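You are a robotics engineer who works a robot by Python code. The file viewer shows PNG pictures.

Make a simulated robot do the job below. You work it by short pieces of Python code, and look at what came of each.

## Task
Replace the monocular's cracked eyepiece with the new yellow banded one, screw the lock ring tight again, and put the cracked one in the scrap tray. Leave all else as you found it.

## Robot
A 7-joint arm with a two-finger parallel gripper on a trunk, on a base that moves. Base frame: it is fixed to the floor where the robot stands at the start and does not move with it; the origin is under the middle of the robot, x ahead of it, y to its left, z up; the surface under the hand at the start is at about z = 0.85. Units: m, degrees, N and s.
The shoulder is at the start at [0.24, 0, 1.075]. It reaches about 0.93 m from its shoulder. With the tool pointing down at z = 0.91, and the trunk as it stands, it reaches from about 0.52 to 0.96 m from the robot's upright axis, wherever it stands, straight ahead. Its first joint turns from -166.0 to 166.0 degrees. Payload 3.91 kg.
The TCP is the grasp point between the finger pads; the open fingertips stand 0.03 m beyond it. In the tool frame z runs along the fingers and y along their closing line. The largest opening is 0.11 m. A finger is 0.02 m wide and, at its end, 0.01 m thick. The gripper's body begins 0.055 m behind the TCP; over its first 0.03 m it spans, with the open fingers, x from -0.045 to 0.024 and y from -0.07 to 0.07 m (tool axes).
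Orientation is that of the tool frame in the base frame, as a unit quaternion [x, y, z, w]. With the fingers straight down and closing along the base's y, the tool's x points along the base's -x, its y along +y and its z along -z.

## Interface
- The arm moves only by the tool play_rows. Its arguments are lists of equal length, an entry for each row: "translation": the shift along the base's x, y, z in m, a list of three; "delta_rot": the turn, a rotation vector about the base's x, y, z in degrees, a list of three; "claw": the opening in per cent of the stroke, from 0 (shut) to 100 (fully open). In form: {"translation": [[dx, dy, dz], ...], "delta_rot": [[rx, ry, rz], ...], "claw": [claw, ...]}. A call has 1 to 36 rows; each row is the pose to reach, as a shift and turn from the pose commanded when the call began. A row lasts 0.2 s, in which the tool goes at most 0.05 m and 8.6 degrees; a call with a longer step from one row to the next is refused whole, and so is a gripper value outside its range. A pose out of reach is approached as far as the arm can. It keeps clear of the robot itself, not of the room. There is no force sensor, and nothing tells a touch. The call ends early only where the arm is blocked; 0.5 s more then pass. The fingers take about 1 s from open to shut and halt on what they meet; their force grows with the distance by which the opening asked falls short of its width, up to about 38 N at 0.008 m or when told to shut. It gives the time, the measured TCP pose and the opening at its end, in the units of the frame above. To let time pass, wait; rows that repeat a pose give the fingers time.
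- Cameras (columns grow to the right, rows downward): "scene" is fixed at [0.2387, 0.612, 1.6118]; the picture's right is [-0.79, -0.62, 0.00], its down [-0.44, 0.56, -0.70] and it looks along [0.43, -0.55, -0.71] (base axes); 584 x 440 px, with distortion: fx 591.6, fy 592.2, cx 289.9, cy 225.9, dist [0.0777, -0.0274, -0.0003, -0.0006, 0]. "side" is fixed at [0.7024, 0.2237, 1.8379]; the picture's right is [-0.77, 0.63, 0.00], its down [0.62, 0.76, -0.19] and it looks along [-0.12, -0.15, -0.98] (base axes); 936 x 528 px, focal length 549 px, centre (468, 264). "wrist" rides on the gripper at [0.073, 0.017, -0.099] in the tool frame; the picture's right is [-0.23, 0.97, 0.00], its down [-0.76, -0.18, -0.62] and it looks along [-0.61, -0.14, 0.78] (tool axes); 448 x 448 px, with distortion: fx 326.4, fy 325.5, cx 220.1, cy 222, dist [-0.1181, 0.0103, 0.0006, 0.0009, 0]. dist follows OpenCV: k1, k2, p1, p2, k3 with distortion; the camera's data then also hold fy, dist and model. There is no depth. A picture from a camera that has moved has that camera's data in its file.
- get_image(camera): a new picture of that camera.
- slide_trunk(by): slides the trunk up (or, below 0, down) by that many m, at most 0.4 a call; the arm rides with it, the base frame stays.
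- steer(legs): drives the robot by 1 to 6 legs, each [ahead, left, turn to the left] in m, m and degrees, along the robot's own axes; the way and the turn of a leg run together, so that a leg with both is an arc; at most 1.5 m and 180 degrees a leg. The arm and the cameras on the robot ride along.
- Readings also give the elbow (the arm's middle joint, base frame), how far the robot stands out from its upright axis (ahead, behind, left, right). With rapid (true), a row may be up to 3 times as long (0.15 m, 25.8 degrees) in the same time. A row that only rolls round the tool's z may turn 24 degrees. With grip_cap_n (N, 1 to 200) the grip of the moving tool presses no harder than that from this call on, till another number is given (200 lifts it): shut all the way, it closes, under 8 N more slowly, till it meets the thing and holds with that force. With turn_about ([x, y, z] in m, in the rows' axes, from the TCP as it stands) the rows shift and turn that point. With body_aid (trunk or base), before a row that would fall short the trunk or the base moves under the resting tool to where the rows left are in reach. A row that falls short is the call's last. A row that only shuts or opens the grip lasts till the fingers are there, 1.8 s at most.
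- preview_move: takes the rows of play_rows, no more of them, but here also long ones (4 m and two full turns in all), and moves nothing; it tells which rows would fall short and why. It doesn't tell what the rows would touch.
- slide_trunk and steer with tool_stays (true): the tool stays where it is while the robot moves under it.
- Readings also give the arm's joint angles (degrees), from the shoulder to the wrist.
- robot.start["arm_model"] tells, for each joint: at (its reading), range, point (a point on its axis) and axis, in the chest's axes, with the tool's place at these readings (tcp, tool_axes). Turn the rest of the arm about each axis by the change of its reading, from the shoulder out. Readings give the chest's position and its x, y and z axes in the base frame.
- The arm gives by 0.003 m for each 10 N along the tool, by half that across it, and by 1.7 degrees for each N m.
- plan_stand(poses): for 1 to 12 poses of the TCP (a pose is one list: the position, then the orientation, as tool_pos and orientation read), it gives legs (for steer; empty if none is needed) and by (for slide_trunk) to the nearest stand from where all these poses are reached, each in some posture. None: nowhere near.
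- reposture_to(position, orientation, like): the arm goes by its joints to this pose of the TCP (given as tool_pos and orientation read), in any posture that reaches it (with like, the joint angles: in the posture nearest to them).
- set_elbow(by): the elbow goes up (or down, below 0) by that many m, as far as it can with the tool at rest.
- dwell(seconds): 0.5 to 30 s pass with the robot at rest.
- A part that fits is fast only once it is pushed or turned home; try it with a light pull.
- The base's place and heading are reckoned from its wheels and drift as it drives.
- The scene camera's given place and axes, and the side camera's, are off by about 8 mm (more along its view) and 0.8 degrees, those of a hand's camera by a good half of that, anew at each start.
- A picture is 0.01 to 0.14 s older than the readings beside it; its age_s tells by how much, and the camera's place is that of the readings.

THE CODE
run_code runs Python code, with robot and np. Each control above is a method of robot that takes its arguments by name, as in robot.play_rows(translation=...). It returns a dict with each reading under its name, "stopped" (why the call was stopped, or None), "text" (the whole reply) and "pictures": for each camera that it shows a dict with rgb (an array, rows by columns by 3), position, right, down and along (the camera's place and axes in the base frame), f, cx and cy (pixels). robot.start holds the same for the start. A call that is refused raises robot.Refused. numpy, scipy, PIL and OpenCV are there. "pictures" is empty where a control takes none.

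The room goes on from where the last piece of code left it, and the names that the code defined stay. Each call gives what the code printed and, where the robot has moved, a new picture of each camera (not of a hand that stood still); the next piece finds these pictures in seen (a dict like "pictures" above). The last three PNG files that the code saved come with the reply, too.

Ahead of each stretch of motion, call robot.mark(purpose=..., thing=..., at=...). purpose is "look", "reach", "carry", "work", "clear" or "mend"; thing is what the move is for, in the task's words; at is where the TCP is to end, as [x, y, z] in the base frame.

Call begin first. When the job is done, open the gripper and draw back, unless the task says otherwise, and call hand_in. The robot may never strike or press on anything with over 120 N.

Request:
begin()

```text
The code runs in /workdir/runs/start0.
clock: 0.0
tool_pos: [0.4864, -0.1825, 1.1022]
orientation: [0.0, 1.0, 0.0, -0.001]
width: 0.11
joint angles: [-35.0, 110.2, 57.5, 127.1, -126.2, -101.1, -101.7]
elbow: [0.5264, 0.166, 1.2173]
trunk travel left (down, up): [-0.59, 0.093]
robot x, y, heading: [0.0003, -0.0017, -0.3]
stands out: [0.6, 0.34, 0.34, 0.34]
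chest position: [0.1398, 0.0001, 1.0751]
chest axes: [[1.0, 0.0, 0.0], [0.0, 1.0, 0.0], [0.0, 0.0, 1.0]]
at 0 s; pictures: scene, wrist, side
```

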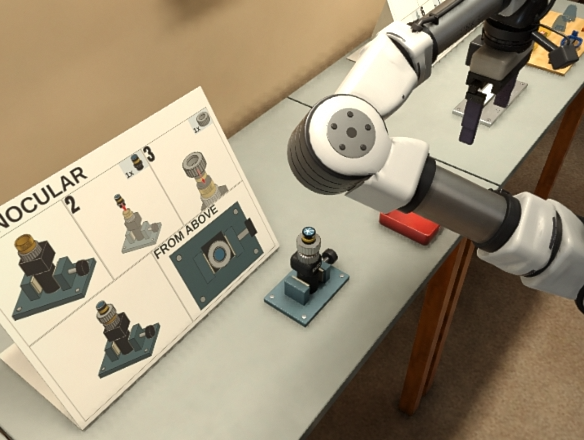

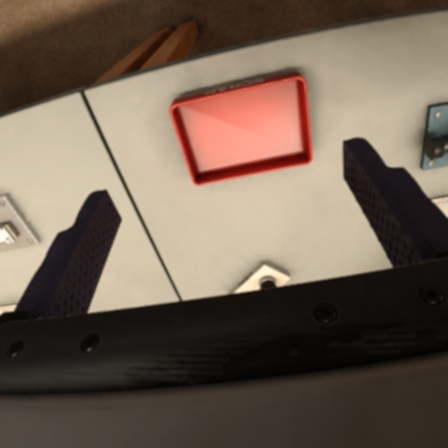

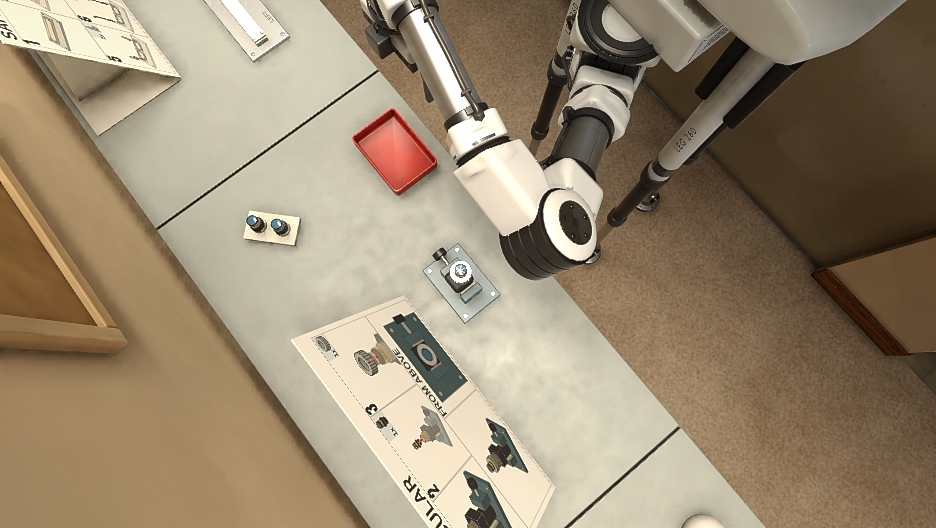

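```python
from PIL import Image
import cv2
S=robot.start
print(S.keys())
for k,v in S.items():
    if k not in('pictures',): print(k, v)
for k,p in S['pictures'].items():
    print(k,{a:(b if a!='rgb' else b.shape) for a,b in p.items()})
def crop(p,box,s,name):
    im=Image.fromarray(p['rgb'] if isinstance(p,dict) else p).crop(box)
    im=im.resize((int(im.width*s),int(im.height*s)),Image.LANCZOS); im.save(name)
P=S['pictures']
crop(P['scene'],(0,70,300,440),3.5,'a.png')
crop(P['scene'],(250,210,370,335),8,'b.png')
crop(P['side'],(230,190,520,340),5,'c.png')
```

```text
dict_keys(['stopped', 'text', 'clock', 'tool_pos', 'orientation', 'width', 'joint angles', 'elbow', 'trunk travel left (down, up)', 'robot x, y, heading', 'stands out', 'chest position', 'chest axes', 'pictures', 'arm_model'])
stopped None
text clock: 0.0
tool_pos: [0.4864, -0.1825, 1.1022]
orientation: [0.0, 1.0, 0.0, -0.001]
width: 0.11
joint angles: [-35.0, 110.2, 57.5, 127.1, -126.2, -101.1, -101.7]
elbow: [0.5264, 0.166, 1.2173]
trunk travel left (down, up): [-0.59, 0.093]
robot x, y, heading: [0.0003, -0.0017, -0.3]
stands out: [0.6, 0.34, 0.34, 0.34]
chest position: [0.1398, 0.0001, 1.0751]
chest axes: [[1.0, 0.0, 0.0], [0.0, 1.0, 0.0], [0.0, 0.0, 1.0]]
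clock 0.0
tool_pos [0.4864, -0.1825, 1.1022]
orientation [0.0, 1.0, 0.0, -0.001]
width 0.11
joint angles [-35.0, 110.2, 57.5, 127.1, -126.2, -101.1, -101.7]
elbow [0.5264, 0.166, 1.2173]
trunk travel left (down, up) [-0.59, 0.093]
robot x, y, heading [0.0003, -0.0017, -0.3]
stands out [0.6, 0.34, 0.34, 0.34]
chest position [0.1398, 0.0001, 1.0751]
chest axes [[1.0, 0.0, 0.0], [0.0, 1.0, 0.0], [0.0, 0.0, 1.0]]
arm_model {'at': [-34.96, 110.24, 57.52, 127.11, -126.23, -101.13, -101.75], 'range': [[-164.0, 164.0], [-66.0, 124.0], [-147.0, 147.0], [2.0, 147.0], [-164.0, 164.0], [-115.0, 115.0], [-172.0, 172.0]], 'point': [[0.1, 0.0, 0.1], [0.1, 0.0, 0.0], [0.183, 0.0581, 0.0374], [0.3885, 0.1654, 0.1423], [0.3942, 0.0529, 0.185], [0.3452, -0.1823, 0.2323], [0.3452, -0.1823, 0.1623]], 'axis': [[0.0, 0.0, -1.0], [0.573, -0.8195, 0.0], [0.7689, 0.5376, 0.346], [0.5469, -0.2728, -0.7915], [-0.1998, -0.9606, 0.193], [-0.979, 0.2036, 0.0], [0.0, 0.0001, -1.0]], 'slides': [False, False, False, False, False, False, False], 'tcp': [0.3452, -0.1823, 0.0273], 'tool_axes': [[-1.0, 0.0, 0.0], [0.0, 1.0, 0.0001], [0.0, 0.0001, -1.0]]}
scene {'position': array([0.2387, 0.612 , 1.6118]), 'right': array([-0.787, -0.617,  0.   ]), 'down': array([-0.4379,  0.5586, -0.7044]), 'along': array([ 0.4346, -0.5544, -0.7098]), 'f': 591.6, 'cx': 289.9, 'cy': 225.9, 'fy': 592.2, 'dist': array([ 0.0777, -0.0274, -0.0003, -0.0006,  0.    ]), 'model': 'radial', 'age_s': 0.087, 'rgb': (440, 584, 3)}
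wrist {'position': array([ 0.4127, -0.1652,  1.2011]), 'right': array([2.286e-01, 9.735e-01, 3.000e-04]), 'down': array([ 0.7612, -0.1789,  0.6234]), 'along': array([ 0.6069, -0.1423, -0.782 ]), 'f': 326.4, 'cx': 220.1, 'cy': 222.0, 'fy': 325.5, 'dist': array([-0.1181,  0.0103,  0.0006,  0.0009,  0.    ]), 'model': 'radial', 'age_s': 0.076, 'rgb': (448, 448, 3)}
side {'position': array([0.7024, 0.2237, 1.8379]), 'right': array([-0.7747,  0.6323,  0.    ]), 'down': array([ 0.621 ,  0.7608, -0.1886]), 'along': array([-0.1192, -0.1461, -0.9821]), 'f': 549.2, 'cx': 468.0, 'cy': 264.0, 'age_s': 0.091, 'rgb': (528, 936, 3)}
at 0 s; pictures: a.png, b.png, c.png
```

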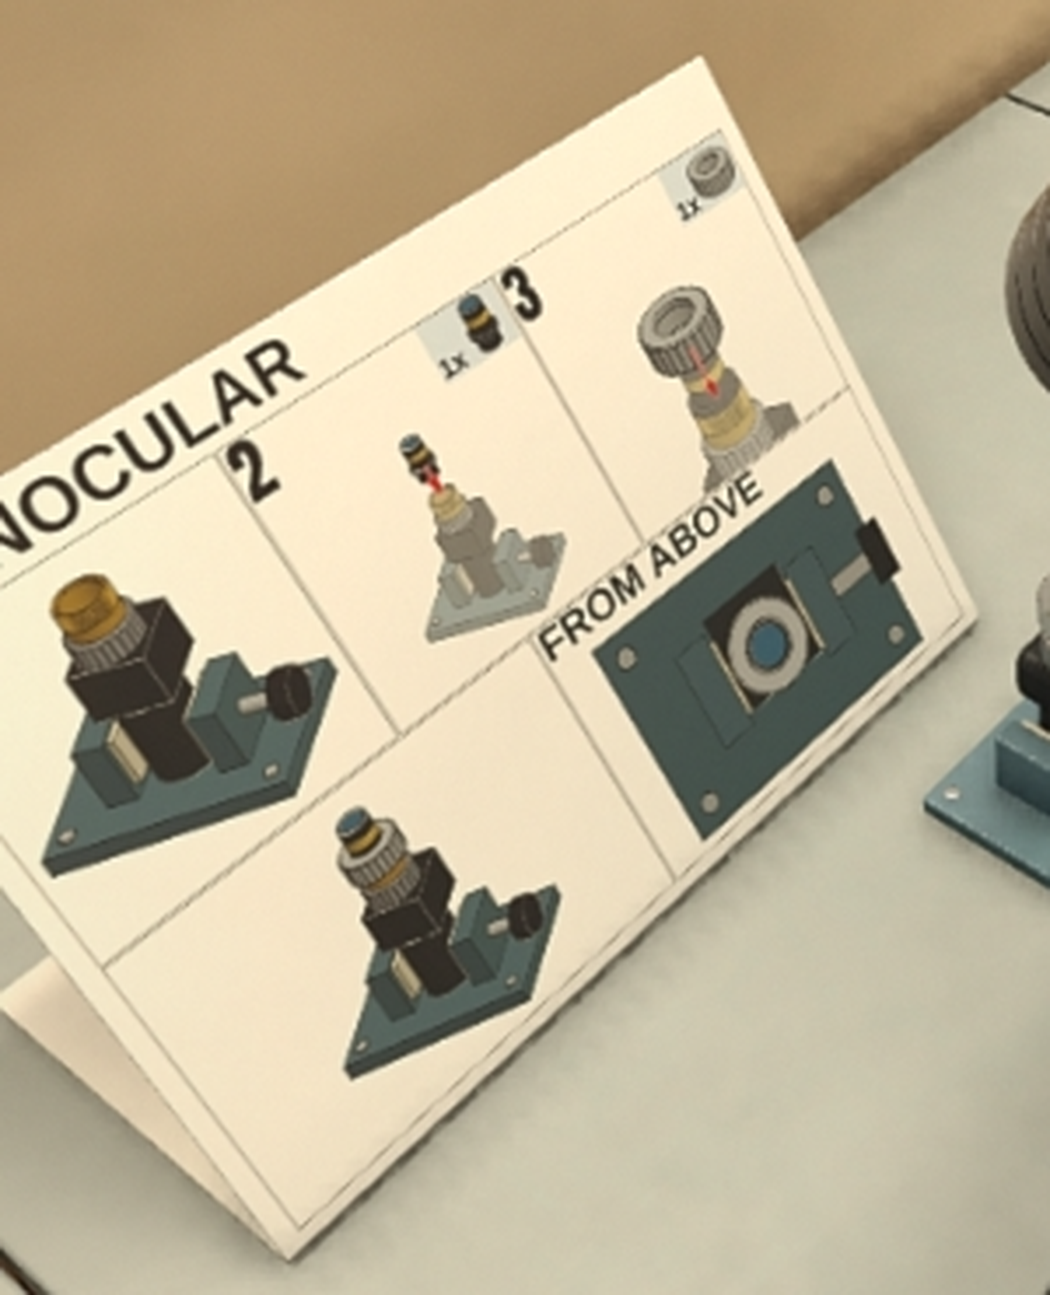

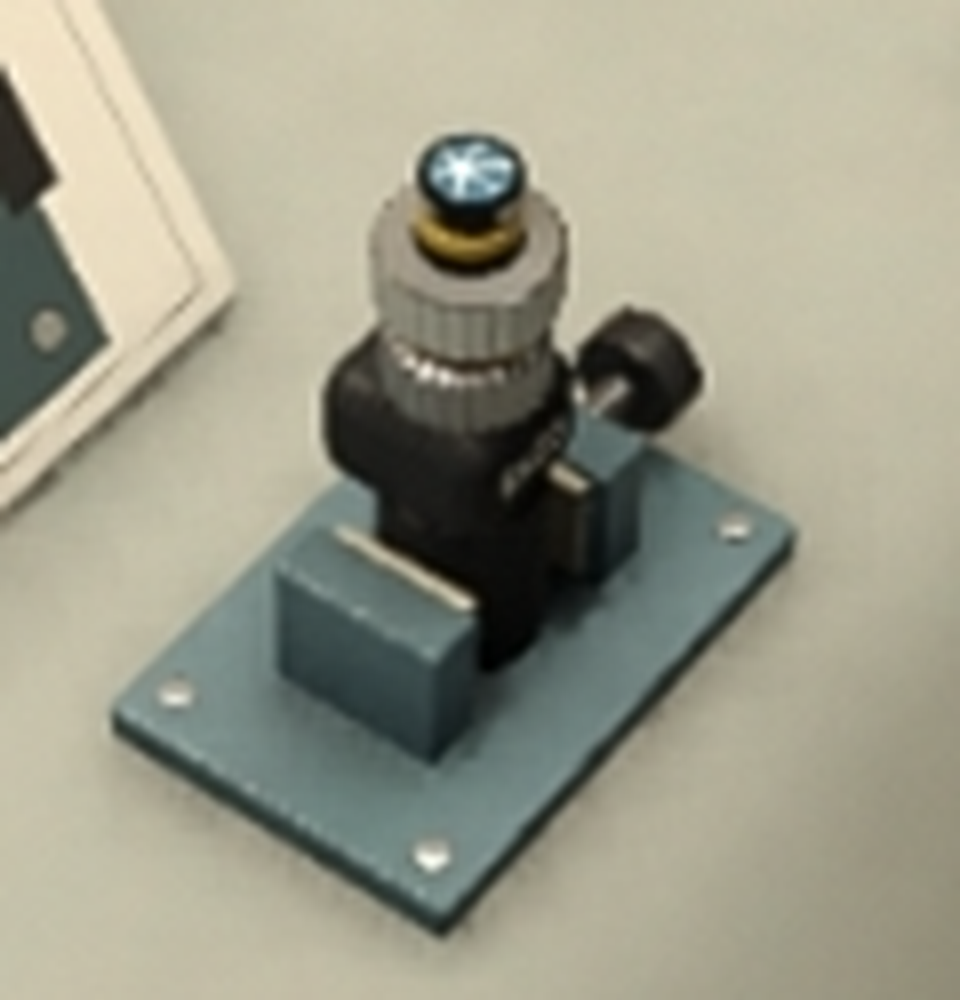

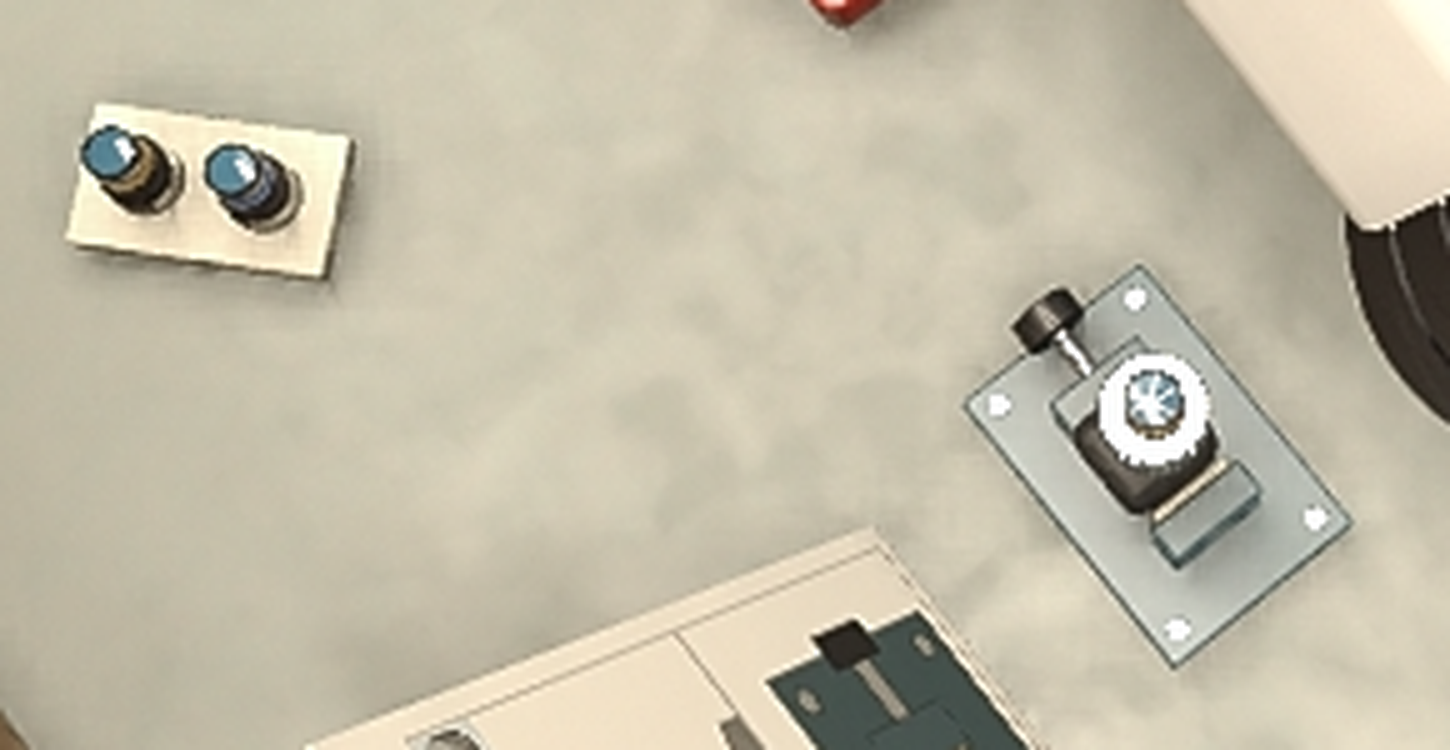

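```python
from scipy.spatial.transform import Rotation as R
def ray(p,u,v):
    K=np.array([[p['f'],0,p['cx']],[0,p.get('fy',p['f']),p['cy']],[0,0,1]])
    d=p.get('dist',None)
    if d is None: x=(u-p['cx'])/p['f']; y=(v-p['cy'])/p['f']
    else: x,y=cv2.undistortPointsIter(np.array([[[u,v]]],float),K,np.array(d),None,None,(3,50,1e-10))[0,0]
    r=x*np.array(p['right'])+y*np.array(p['down'])+np.array(p['along'])
    return np.array(p['position']),r/np.linalg.norm(r)
def onz(p,u,v,z):
    o,r=ray(p,u,v); return o+r*(z-o[2])/r[2]
def proj(p,X):
    X=np.atleast_2d(X)-np.array(p['position'])
    c=np.stack([X@p['right'],X@p['down'],X@p['along']],1)
    K=np.array([[p['f'],0,p['cx']],[0,p.get('fy',p['f']),p['cy']],[0,0,1]])
    return cv2.projectPoints(c,np.zeros(3),np.zeros(3),K,np.array(p.get('dist',np.zeros(5)),float))[0][:,0]
def tri(*rays):
    A=np.zeros((3,3));b=np.zeros(3)
    for o,r in rays:
        M=np.eye(3)-np.outer(r,r);A+=M;b+=M@o
    X=np.linalg.solve(A,b)
    return X,[np.linalg.norm(np.cross(X-o,r)) for o,r in rays]
np.set_printoptions(precision=4,suppress=True)
sc=lambda x,y:(250+x/8-.5,210+y/8-.5)
sd=lambda x,y:(230+x/5-.5,190+y/5-.5)
for n,a,b in [('top',(470,175),(1155,397)),('scr near-left',(176,692),(1177,629)),('scr near',(432,855),(1315,519)),('scr right',(735,527),(1135,298))]:
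    print(n,tri(ray(P['scene'],*sc(*a)),ray(P['side'],*sd(*b))))
for n,b,z in [('yel top',(108,153),.90),('blue top',(231,170),.90),('c',(97,104),.865),('c',(355,138),.865),('c',(325,276),.865),('c',(68,238),.865)]:
    print(n,onz(P['side'],*sd(*b),z))
for uv in [(392,109),(437,163),(398,194),(353,139)]: print('tray',onz(P['side'],*uv,.87))
for uv in [(291,340),(404,295),(555,487)]: print('card',onz(P['side'],*uv,.85))
print(tri(ray(P['scene'],200,87),ray(P['side'],291,340)),tri(ray(P['scene'],278,249),ray(P['side'],404,295)))
crop(P['side'],(280,285,560,528),5,'a.png')
crop(P['scene'],(90,100,240,265),7,'b.png')
crop(P['wrist'],(150,50,448,310),4,'c.png')
```

```text
top (array([0.6103, 0.0914, 0.9561]), [np.float64(0.00038383806112371027), np.float64(0.0003838380611237204)])
scr near-left (array([0.6447, 0.1439, 0.8208]), [np.float64(0.0002183722547488049), np.float64(0.00021837225474857877)])
scr near (array([0.5781, 0.1439, 0.8195]), [np.float64(0.0006268141492853545), np.float64(0.0006268141492853357)])
scr right (array([0.5775, 0.0362, 0.8228]), [np.float64(0.0006328819167238578), np.float64(0.0006328819167239271)])
yel top [ 0.8354 -0.2192  0.9   ]
blue top [ 0.8053 -0.1866  0.9   ]
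c [ 0.8328 -0.2536  0.865 ]
c [ 0.7669 -0.1831  0.865 ]
c [ 0.8058 -0.1479  0.865 ]
c [ 0.87   -0.2186  0.865 ]
tray [ 0.5073 -0.2435  0.87  ]
tray [ 0.5086 -0.105   0.87  ]
tray [ 0.6018 -0.1033  0.87  ]
tray [ 0.6011 -0.2418  0.87  ]
card [ 0.9145 -0.016   0.85  ]
card [0.7085 0.0477 0.85  ]
card [0.7119 0.4691 0.85  ]
(array([0.8646, 0.044 , 1.0897]), [np.float64(0.002422823649015359), np.float64(0.0024228236490153768)]) (array([0.7104, 0.0419, 0.8067]), [np.float64(0.002491204334444847), np.float64(0.0024912043344448233)])
at 0 s; pictures: a.png, b.png, c.png
```

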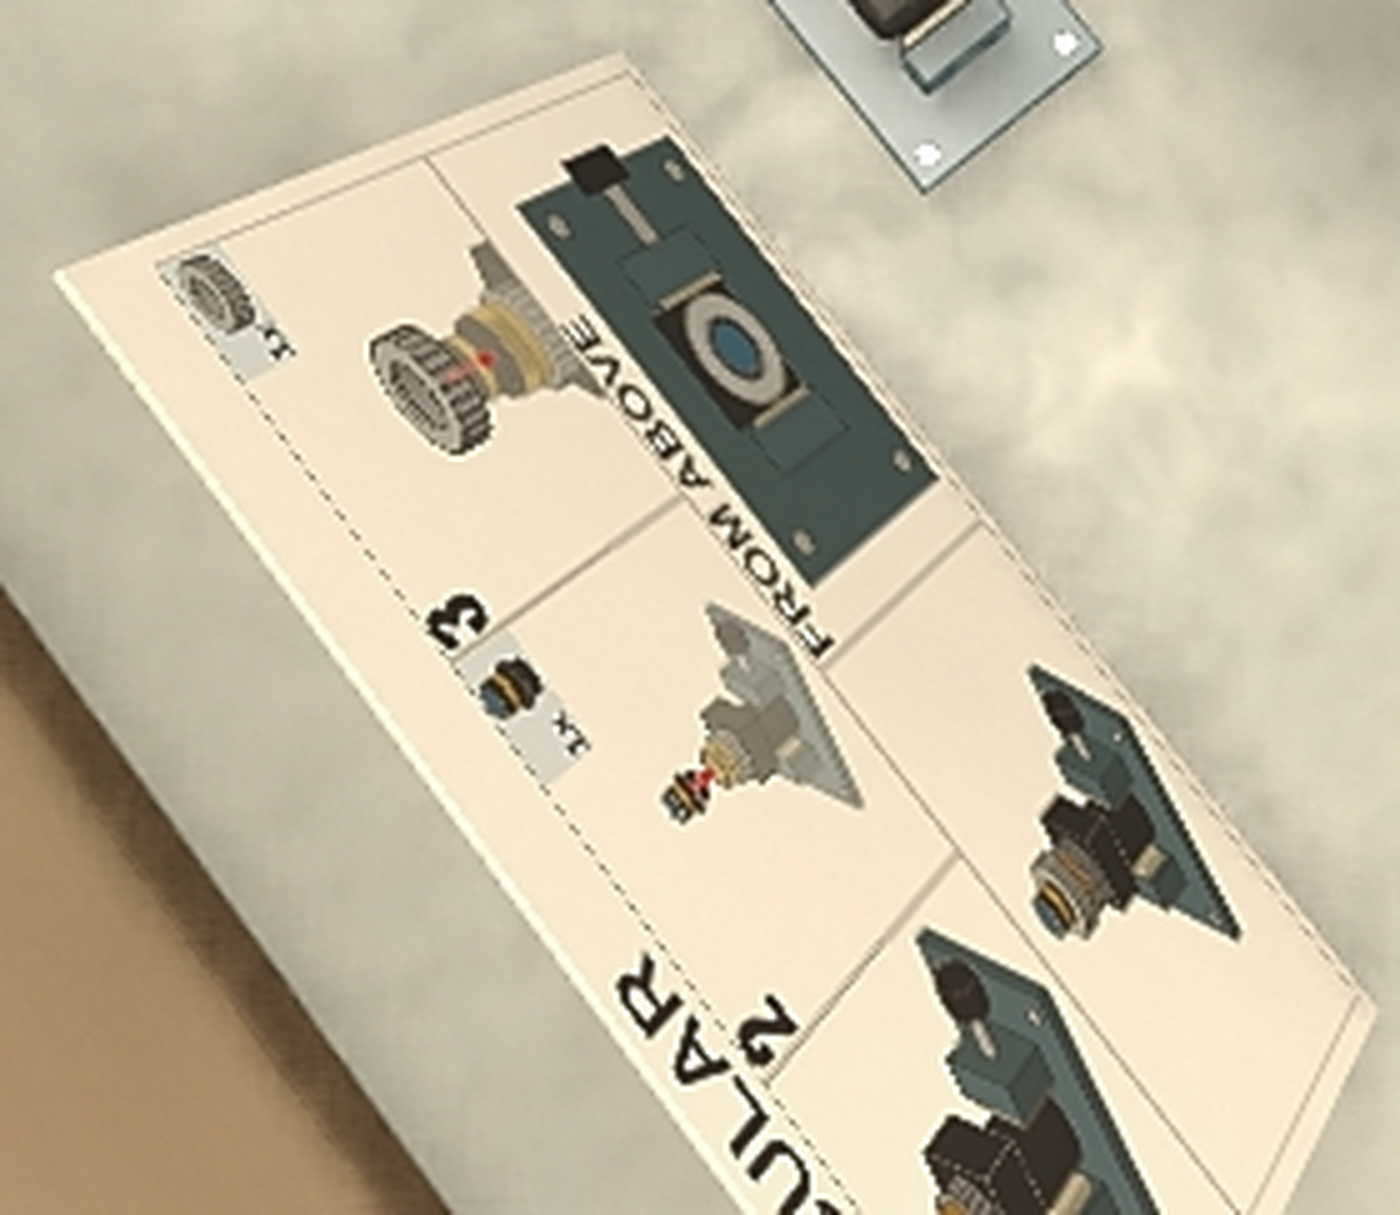

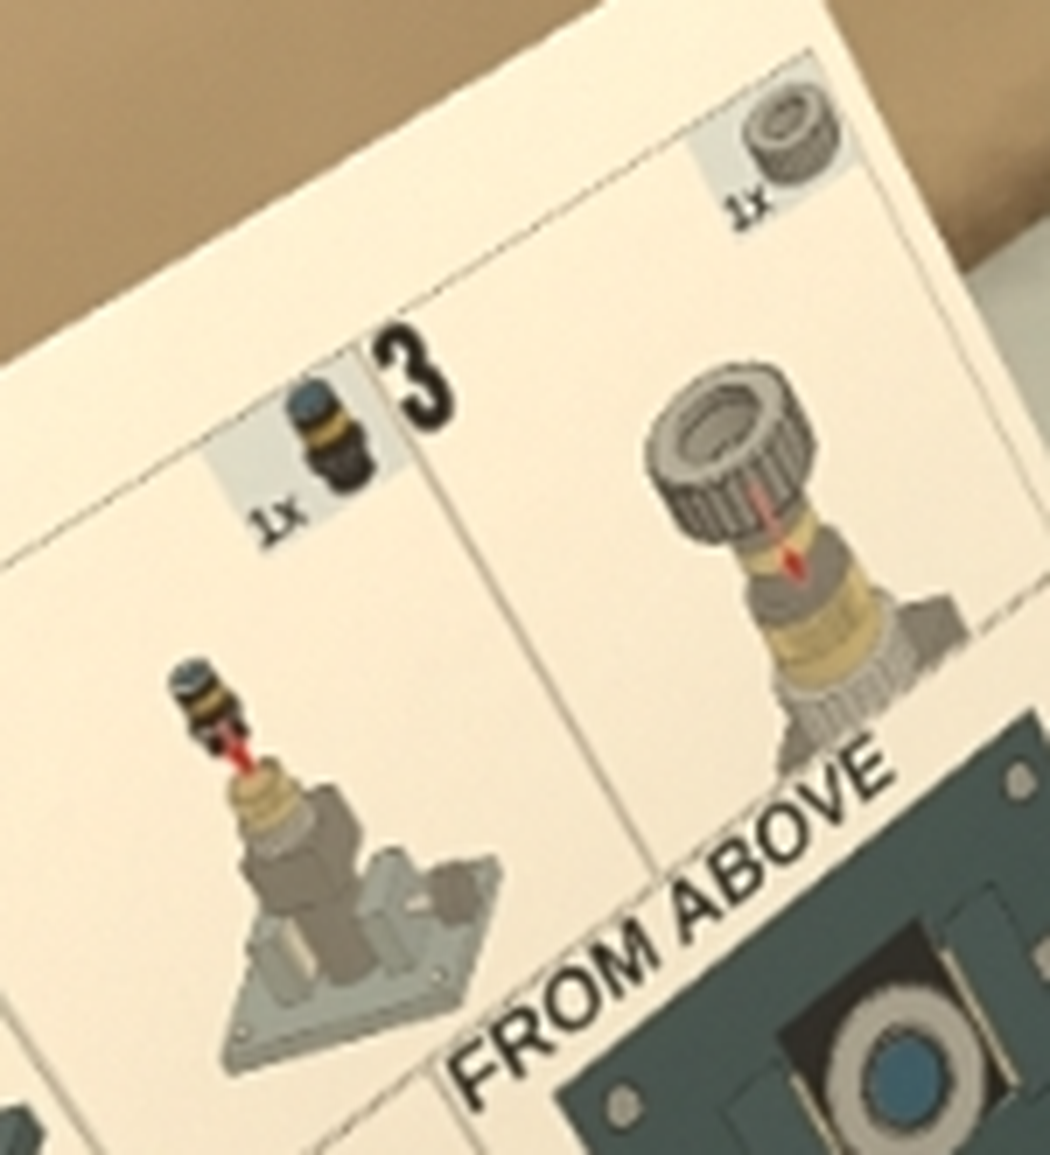

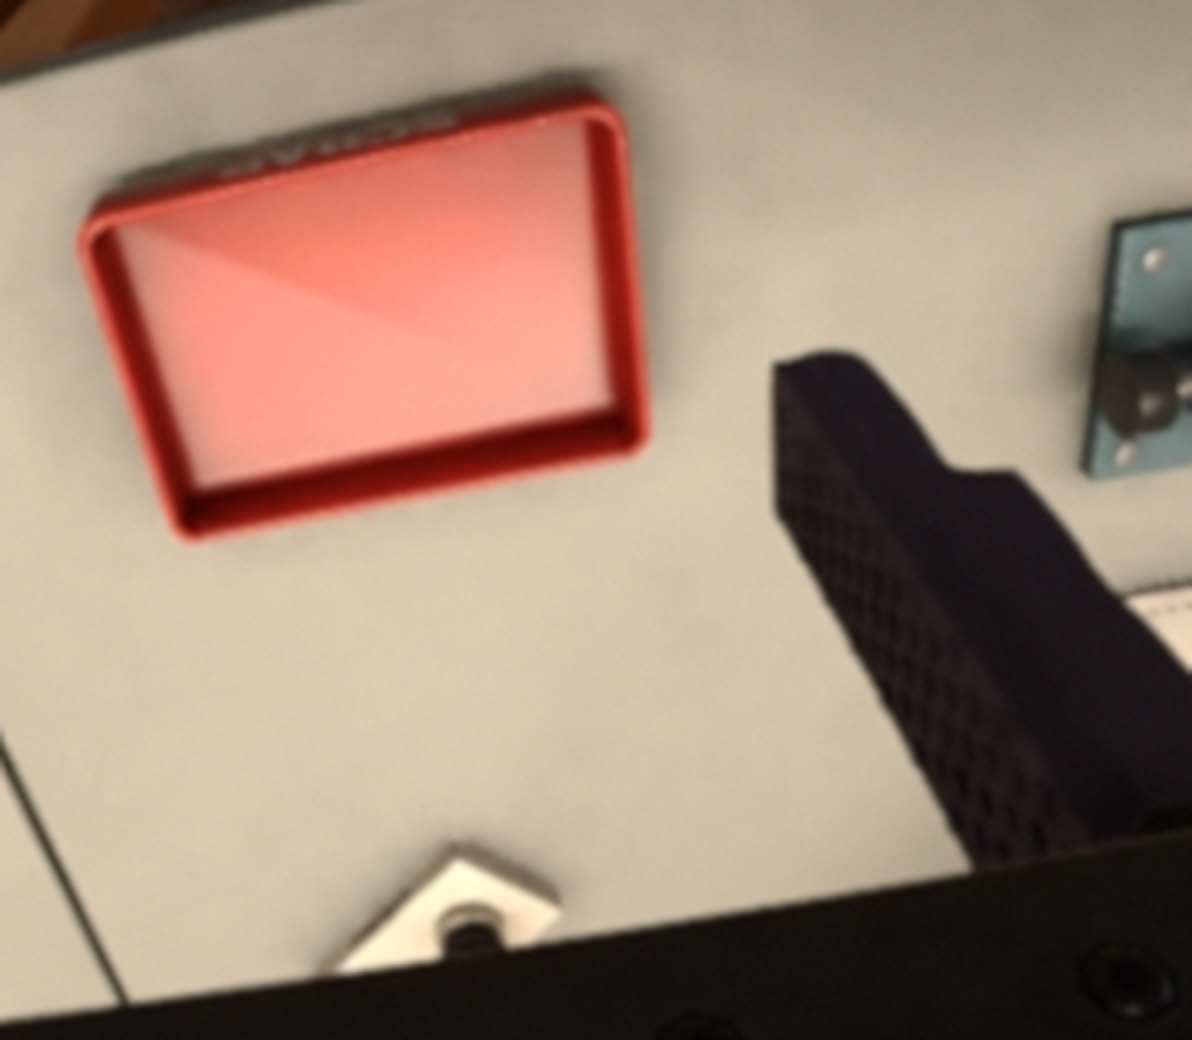

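```python
r=robot.preview_move(translation=[[0.124,0.274,-0.05]],delta_rot=[[0,0,0]],claw=[70])
print(r['text'])
for a in (-90,-170):
    r=robot.preview_move(translation=[[0.124,0.274,-0.05]],delta_rot=[[0,0,a]],claw=[70]);print(a,r['text'])
for a in (-200,-240,-270,-300,-330):
    r=robot.preview_move(translation=[[0.06,0.14,-0.025],[0.124,0.274,-0.05]],delta_rot=[[0,0,a/2],[0,0,a]],claw=[70,70]);print(a,r['text'])
print(r.keys())
crop(P['side'],(195,0,455,205),5,'a.png')
crop(P['wrist'],(0,60,220,330),4,'b.png')
crop(P['scene'],(370,40,584,260),5,'c.png')
```

```text
every row is in reach
-90 every row is in reach
-170 every row is in reach
-200 every row is in reach
-240 would fall short: row 2 (row 2: joint 6, 7 at its end (1 is at the shoulder); short by 0.015 m and 12.0 degrees; another posture of the arm reaches the last pose; with body_aid the robot looks for a place from which the rows are in reach)
-270 would fall short: row 2 (row 2: joint 6, 7 at its end (1 is at the shoulder); short by 0.041 m and 37.0 degrees; another posture of the arm reaches the last pose; with body_aid the robot looks for a place from which the rows are in reach)
-300 would fall short: row 2 (row 2: joint 6, 7 at its end (1 is at the shoulder); short by 0.063 m and 62.0 degrees; another posture of the arm reaches the last pose; with body_aid the robot looks for a place from which the rows are in reach)
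-330 would fall short: row 2 (row 2: joint 6, 7 at its end (1 is at the shoulder); short by 0.082 m and 88.0 degrees; another posture of the arm reaches the last pose; with body_aid the robot looks for a place from which the rows are in reach)
dict_keys(['stopped', 'text', 'would fall short', 'pictures'])
at 0 s; pictures: scene, wrist, side, a.png, b.png, c.png
```

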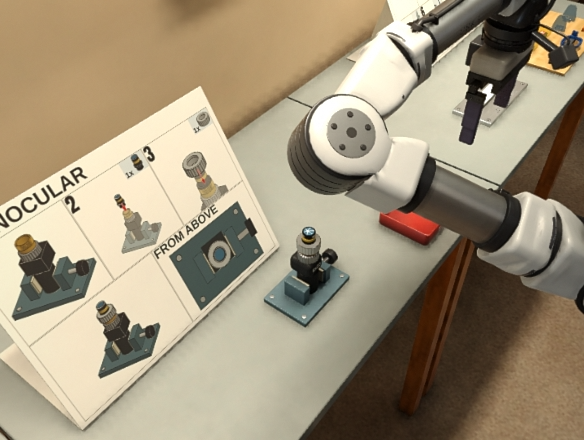

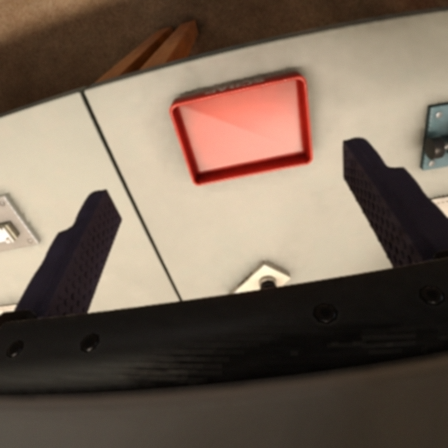

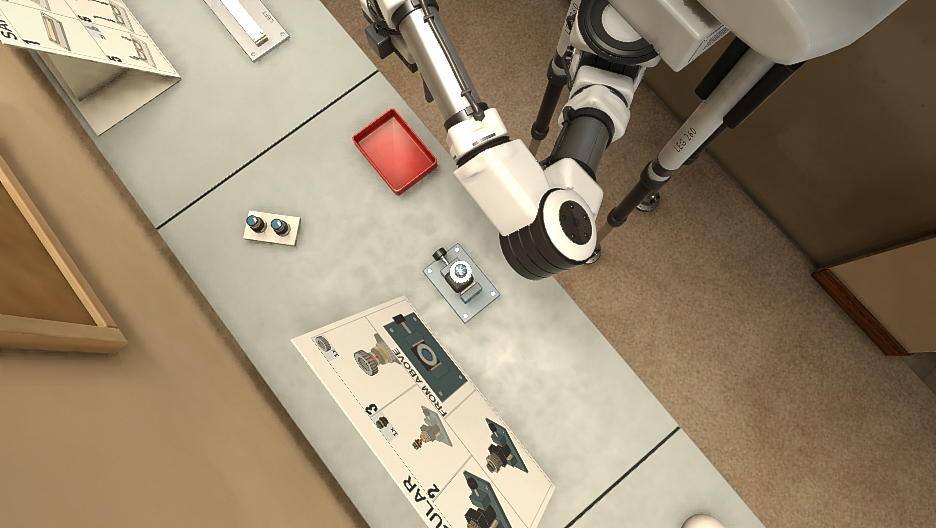

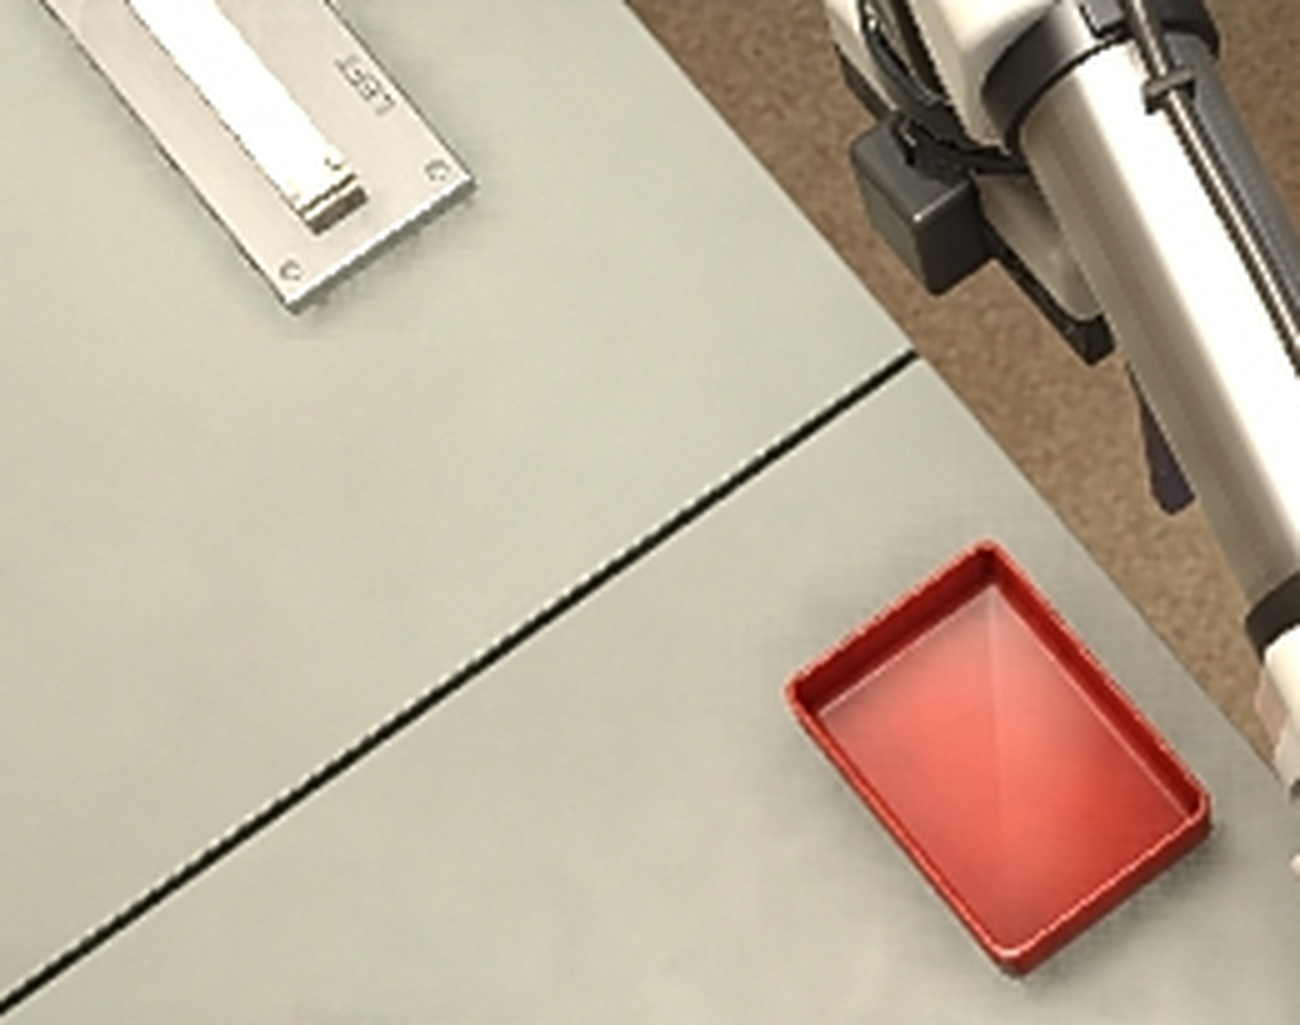

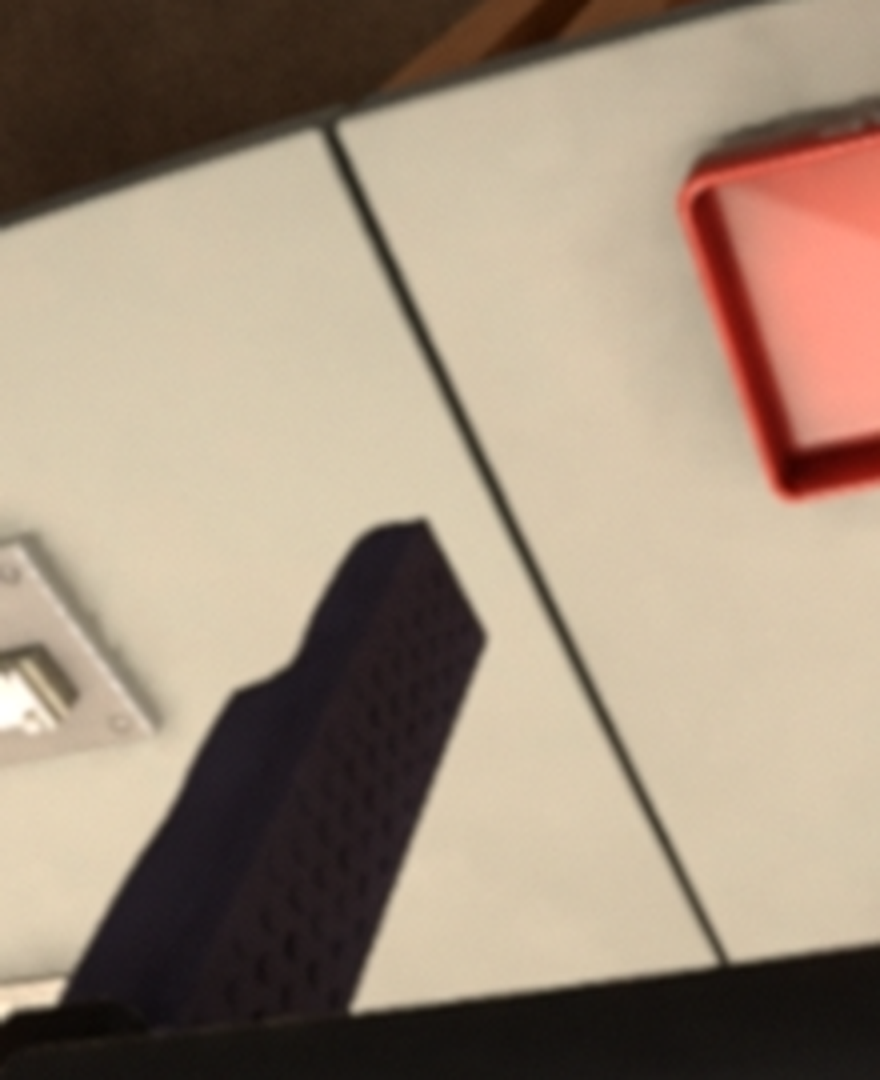

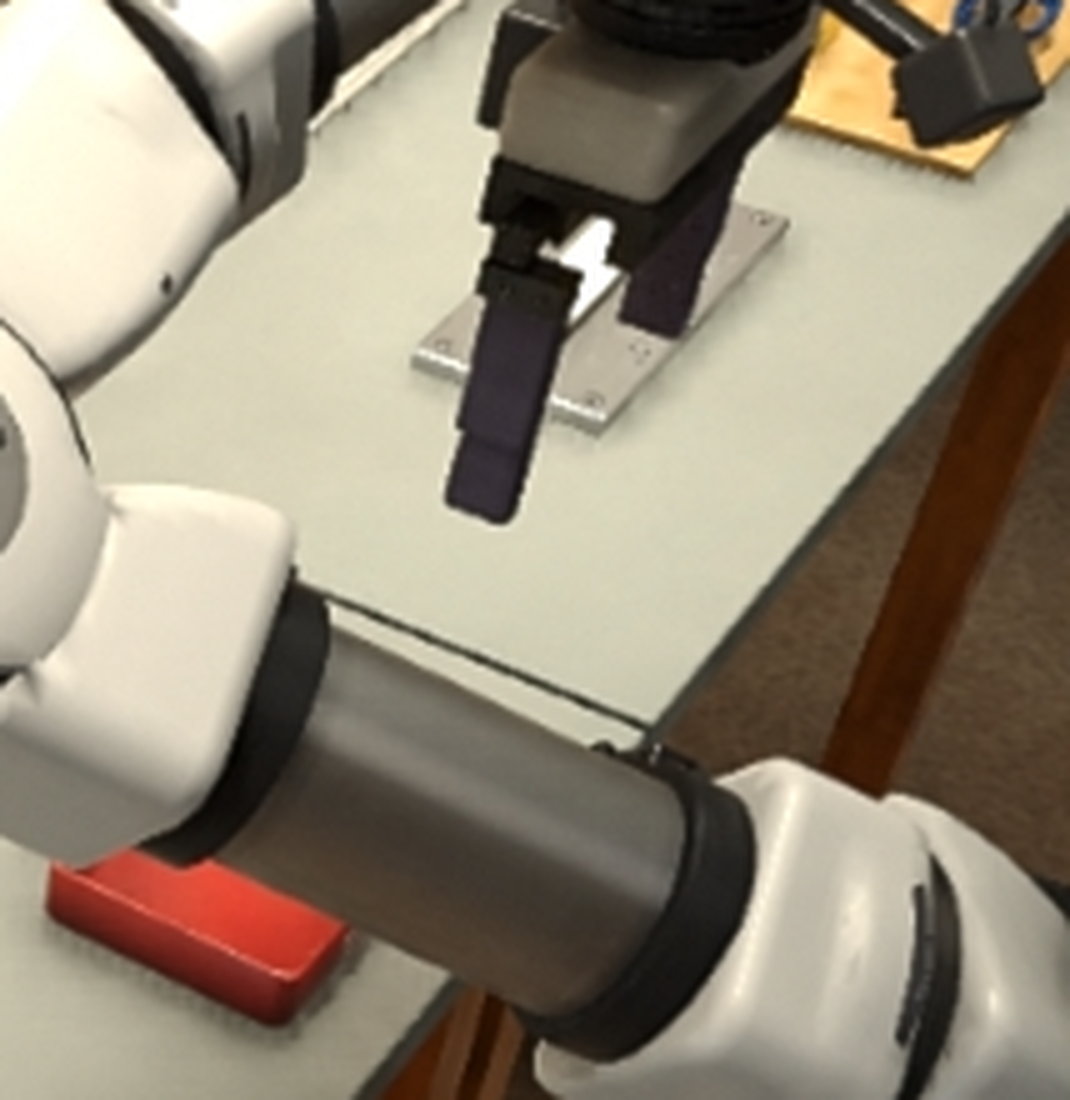

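```python
from scipy.optimize import least_squares
def cc(x0,y0,s): return lambda x,y:(x0+x/s-.5,y0+y/s-.5)
def toolpose(r): return np.array(r['tool_pos'],float),R.from_quat(r['orientation'])
views={}  # name -> (camera, pic, toolpose)
views['sc0']=('scene',P['scene'],None); views['sd0']=('side',P['side'],None); views['w0']=('wrist',P['wrist'],toolpose(S))
obs=[]
def add(view,f,d,sig=0.5):
    for k,uv in d.items(): obs.append((view,k,np.array(f(*uv)),sig))
add('sc0',sc,dict(top=(470,175),sD=(176,692),sC=(432,855),sA=(735,527),cD=(113,711),cC=(441,918),cA=(796,527)))
add('sd0',sd,dict(top=(1155,397),sD=(1177,629),sC=(1315,519),sA=(1135,298),sB=(999,405),cA=(1141,264),cB=(964,403),cC=(1352,520),cD=(1174,666),hA=(355,138),hB=(325,276)))
add('w0',cc(150,50,4),dict(sA=(1155,260),sB=(1127,455),cA=(1116,226),cB=(1090,478),hA=(460,857),hB=(560,912)),0.7)
add('sd0',cc(195,0,5),dict(F1=(437,171),F2=(290,271),F1c=(472,179),F2c=(291,304),seam=(917,353)))
add('w0',cc(0,60,4),dict(F1=(10,573),F2=(121,722),F1c=(25,540),F2c=(157,730),seam=(329,124)),0.7)
add('sc0',cc(370,40,5),dict(F1=(595,399),F2=(443,346),F1c=(598,421),F2c=(414,355),seam=(653,727)))
def corr(view,c):
    cam,p,tp=views[view]; q=dict(p)
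    M=np.stack([p['right'],p['down'],p['along']],1); M=R.from_matrix(M).as_matrix()
    d=c[cam]
    M2=M@R.from_rotvec(d[3:6]).as_matrix()
    q['position']=np.array(p['position'])+M@d[:3]; q['right'],q['down'],q['along']=M2.T
    return q
cams=['scene','side','wrist']
def BA(extra=None,verbose=True):
    names=sorted({o[1] for o in obs if sum(1 for p in obs if p[1]==o[1])>1})
    O=[o for o in obs if o[1] in names]
    X0=[tri(*[ray(views[o[0]][1],*o[2]) for o in O if o[1]==n])[0] for n in names]
    def un(x): return {c:x[6*i:6*i+6] for i,c in enumerate(cams)},{n:x[18+3*i:21+3*i] for i,n in enumerate(names)}
    def res(x):
        c,X=un(x); Q={v:corr(v,c) for v in views}; r=[]
        for v,n,uv,s in O: r+=list((proj(Q[v],X[n])[0]-uv)/s)
        for k,f in zip(cams,(1,1,.6)): r+=list(c[k][:3]/(np.array([.005,.005,.009])*f))+list(c[k][3:]/(np.radians(.5)*f))
        for grp in (['sA','sB','sC','sD'],['cA','cB','cC','cD'],['F1','F2'],['F1c','F2c'],['hA','hB','hC','hD']):
            g=[X[n][2] for n in grp if n in X]; r+=list((np.array(g)-np.mean(g))/.0003)
        if extra: r+=list(extra(c,X,Q))
        return np.array(r)
    s=least_squares(res,np.r_[np.zeros(18),np.ravel(X0)],x_scale=.001,loss='soft_l1')
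    c,X=un(s.x); cov=np.linalg.inv(s.jac.T@s.jac); sg=un(np.sqrt(np.diag(cov)))
    if verbose:
        print('cost',s.cost,len(s.fun))
        for k in cams: print(k,c[k][:3],np.degrees(c[k][3:]),'+-',sg[0][k][:3],np.degrees(sg[0][k][3:]))
        for n in names: print(n,X[n],sg[1][n])
        for i,o in enumerate(O):
            e=s.fun[2*i:2*i+2]*o[3]
            if np.abs(e).max()>1: print('res',o[0],o[1],e)
    return c,X
C,X=BA()
w=corr('w0',C); t,Rt=toolpose(S)
for tip,uv in [((.01,-.055,.03),cc(0,60,4)(426,518)),((-.01,-.055,.03),cc(0,60,4)(486,637)),((.01,.055,.03),cc(150,50,4)(776,365)),((-.01,.055,.03),cc(150,50,4)(776,515))]:
    print(uv,proj(w,t+Rt.apply(tip)),proj(P['wrist'],t+Rt.apply(tip)))
```

```text
cost 10.838521300868816 110
scene [-0.0017 -0.0022  0.0112] [ 0.6715 -0.2506  0.8774] +- [0.0044 0.0049 0.0113] [0.3293 0.2796 0.3756]
side [ 0.0005  0.0006 -0.0083] [-0.2104  0.2181 -0.3525] +- [0.0044 0.0041 0.0094] [0.2864 0.3055 0.3128]
wrist [-0.0002 -0.0014 -0.0009] [ 0.2612 -0.0825 -0.2131] +- [0.0029 0.0033 0.0048] [0.3933 0.2775 0.3032]
F1 [ 0.5775 -0.5135  0.8528] [0.0052 0.007  0.0081]
F1c [ 0.5689 -0.5025  0.8506] [0.0052 0.0068 0.008 ]
F2 [ 0.6483 -0.5135  0.8528] [0.0056 0.007  0.008 ]
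F2c [ 0.6563 -0.5031  0.8506] [0.0057 0.0068 0.008 ]
cA [0.5712 0.0384 0.8499] [0.0045 0.0038 0.0062]
cB [0.6544 0.0395 0.85  ] [0.0049 0.0039 0.0063]
cC [0.5714 0.1626 0.85  ] [0.0046 0.0044 0.0062]
cD [0.6549 0.1625 0.85  ] [0.005  0.0045 0.0062]
hA [ 0.7696 -0.1811  0.8554] [0.0058 0.004  0.007 ]
hB [ 0.8091 -0.1459  0.8554] [0.0061 0.004  0.007 ]
sA [0.581  0.0485 0.8536] [0.0045 0.0038 0.0062]
sB [0.6454 0.0486 0.8536] [0.0048 0.0039 0.0062]
sC [0.5811 0.1538 0.8535] [0.0046 0.0044 0.0062]
sD [0.6459 0.1531 0.8536] [0.0049 0.0044 0.0062]
seam [ 0.4727 -0.338   0.8399] [0.0046 0.0049 0.0076]
top [0.6121 0.1002 0.9796] [0.0043 0.0038 0.0051]
res sc0 seam [-1.319   0.0518]
(106.0, 189.0) [[102.3147 185.8684]] [[100.6208 181.5698]]
(121.0, 218.75) [[119.3569 218.4954]] [[117.963  214.5377]]
(343.5, 140.75) [[342.0338 136.4783]] [[341.6034 130.6567]]
(343.5, 178.25) [[342.5725 176.1515]] [[342.258  170.8506]]
at 0 s; pictures: none, as the robot has not moved
```

```python
cmd=dict(p=np.array(S['tool_pos'],float),yaw=0.0,claw=100.0)
log=[]
def ease(n):
    if n<=3: return np.arange(1,n+1)/n
    v=np.ones(n); v[0]=v[-1]=.5
    return np.cumsum(v)/v.sum()
def rows(way,vmax=0.04,wmax=8.4):
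    # way: list of (pos,yaw,claw[,vmax]); piecewise path, each piece at constant pace
    p,y,c=cmd['p'].copy(),cmd['yaw'],cmd['claw']; out=[]
    for w in way:
        p2=p if w[0] is None else np.array(w[0],float); y2=y if w[1] is None else w[1]; c2=c if w[2] is None else w[2]
        v=w[3] if len(w)>3 else vmax
        d=np.linalg.norm(p2-p); wm=23 if d<1e-9 else wmax
        n=max(1,int(np.ceil(max(d/v,abs(y2-y)/wm)-1e-9)))
        for s in np.arange(1,n+1)/n: out.append((p+s*(p2-p),y+s*(y2-y),c+s*(c2-c)))
        p,y,c=p2,y2,c2
    return out
def yawof(r):
    x=R.from_quat(r['orientation']).apply([-1,0,0]); a=np.degrees(np.arctan2(x[1],x[0]))
    return a+360*np.round((cmd['yaw']-a)/360)
def show(r):
    z=R.from_quat(r['orientation']).apply([0,0,1])
    print('t',r['clock'],'pos',np.array(r['tool_pos']),'err mm',1000*(np.array(r['tool_pos'])-cmd['p']),'yaw %.1f/%.1f'%(yawof(r),cmd['yaw']),'tilt',np.degrees(z[:2]).round(2),'w',r['width'],'J',r['joint angles'],'stopped',r['stopped'])
def play(rs,**kw):
    global last
    assert len(rs)<=36,len(rs)
    r=robot.play_rows(translation=[[float(a) for a in q[0]-cmd['p']] for q in rs],delta_rot=[[0,0,float(q[1]-cmd['yaw'])] for q in rs],claw=[float(q[2]) for q in rs],**kw)
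    cmd.update(p=rs[-1][0].copy(),yaw=rs[-1][1],claw=rs[-1][2]); last=r; log.append((dict(cmd),r)); show(r)
    if r['stopped']: print(r['text'])
    return r
def go(*way,**kw): return play(rows(way),**kw)
def snap(n,cs=('wrist',)):
    for c in cs:
        r=robot.get_image(camera=c); p=r['pictures'][c]
        views[{'wrist':'w','scene':'sc','side':'sd'}[c]+str(n)]=(c,p,toolpose(r) if 'tool_pos' in r else toolpose(last))
robot.mark(purpose='reach',thing='lock ring',at=[0.612,0.100,0.98])
r=go(([0.585,0.03,1.075],-70,85))
print(r['text'])
snap(1,cams)
```

```text
t 2.7 pos [0.5857 0.0295 1.0759] err mm [ 0.7 -0.5  0.9] yaw -70.3/-70.0 tilt [ 0.25 -0.04] w 0.0981 J [-70.8, 105.2, 63.0, 123.6, -118.1, -102.5, 10.7] stopped None
clock: 2.7
tool_pos: [0.5857, 0.0295, 1.0759]
orientation: [0.576, 0.818, 0.001, 0.002]
width: 0.0981
joint angles: [-70.8, 105.2, 63.0, 123.6, -118.1, -102.5, 10.7]
elbow: [0.382, 0.3113, 1.1843]
joints allow a turn about the tool's z of: [160.0, -50.0]
trunk travel left (down, up): [-0.59, 0.093]
robot x, y, heading: [0.0003, -0.0017, -0.3]
stands out: [0.65, 0.34, 0.382, 0.34]
chest position: [0.1403, -0.0012, 1.0749]
chest axes: [[1.0, 0.0, -0.0001], [0.0, 1.0, 0.0], [0.0001, 0.0, 1.0]]
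at 3 s; pictures: scene, wrist, side
```

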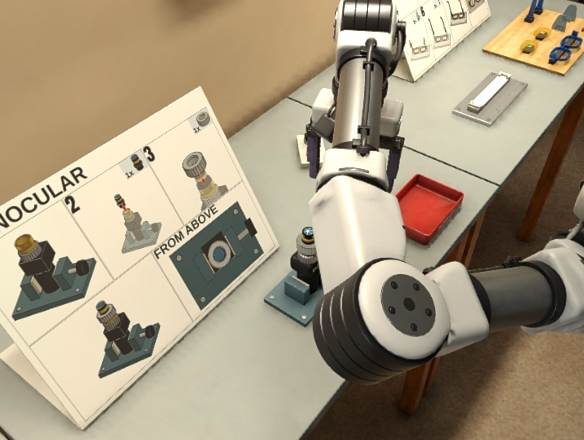

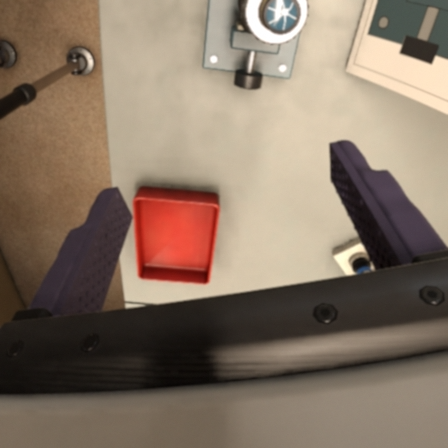

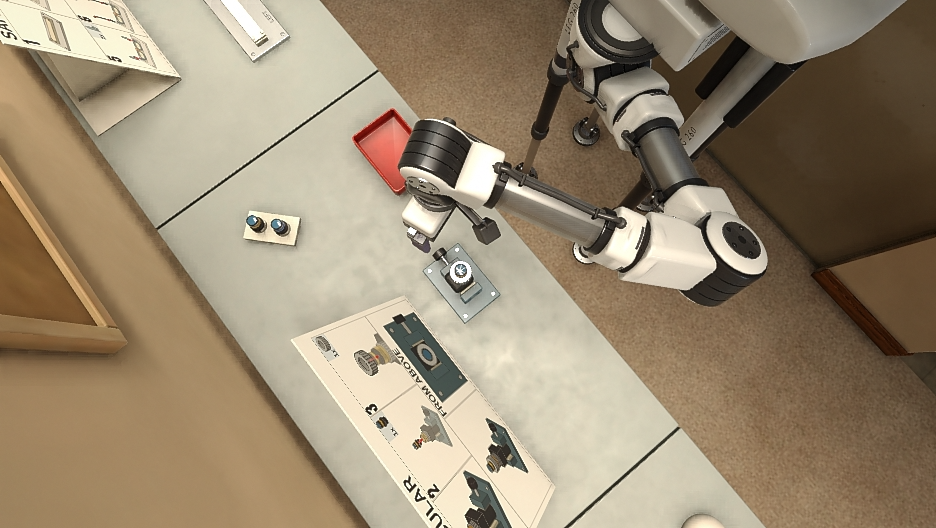

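```python
def prev(*way,**kw):
    rs=[]
    for w in way: rs.append((np.array(w[0],float),w[1],w[2]))
    r=robot.preview_move(translation=[[float(a) for a in q[0]-cmd['p']] for q in rs],delta_rot=[[0,0,float(q[1]-cmd['yaw'])] for q in rs],claw=[float(q[2]) for q in rs]); print(r['text'])
M=np.array([0.612,0.100,0.98])
prev((M,-140,60),(M,-215,60),(M,-140,60),(M,-70,60),(M,0,60),(M,50,60),(M,100,60))
r=go(([0.610,0.095,1.04],-140,68))
print(r['text'])
snap(2,cams)
```

```text
every row is in reach
t 5.2 pos [0.6088 0.0951 1.0396] err mm [-1.2  0.1 -0.4] yaw -140.1/-140.0 tilt [0. 0.] w 0.0799 J [-77.3, 102.0, 69.4, 121.0, -111.3, -100.9, 92.1] stopped None
clock: 5.2
tool_pos: [0.6088, 0.0951, 1.0396]
orientation: [0.94, 0.341, 0.0, 0.0]
width: 0.0799
joint angles: [-77.3, 102.0, 69.4, 121.0, -111.3, -100.9, 92.1]
elbow: [0.3519, 0.3339, 1.1627]
joints allow a turn about the tool's z of: [80.0, -70.0]
trunk travel left (down, up): [-0.59, 0.093]
robot x, y, heading: [0.0003, -0.0017, -0.3]
stands out: [0.702, 0.34, 0.405, 0.34]
chest position: [0.1405, 0.0009, 1.0763]
chest axes: [[1.0, 0.0, -0.0001], [0.0, 1.0, -0.0001], [0.0001, 0.0001, 1.0]]
at 5 s; pictures: scene, wrist, side
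```

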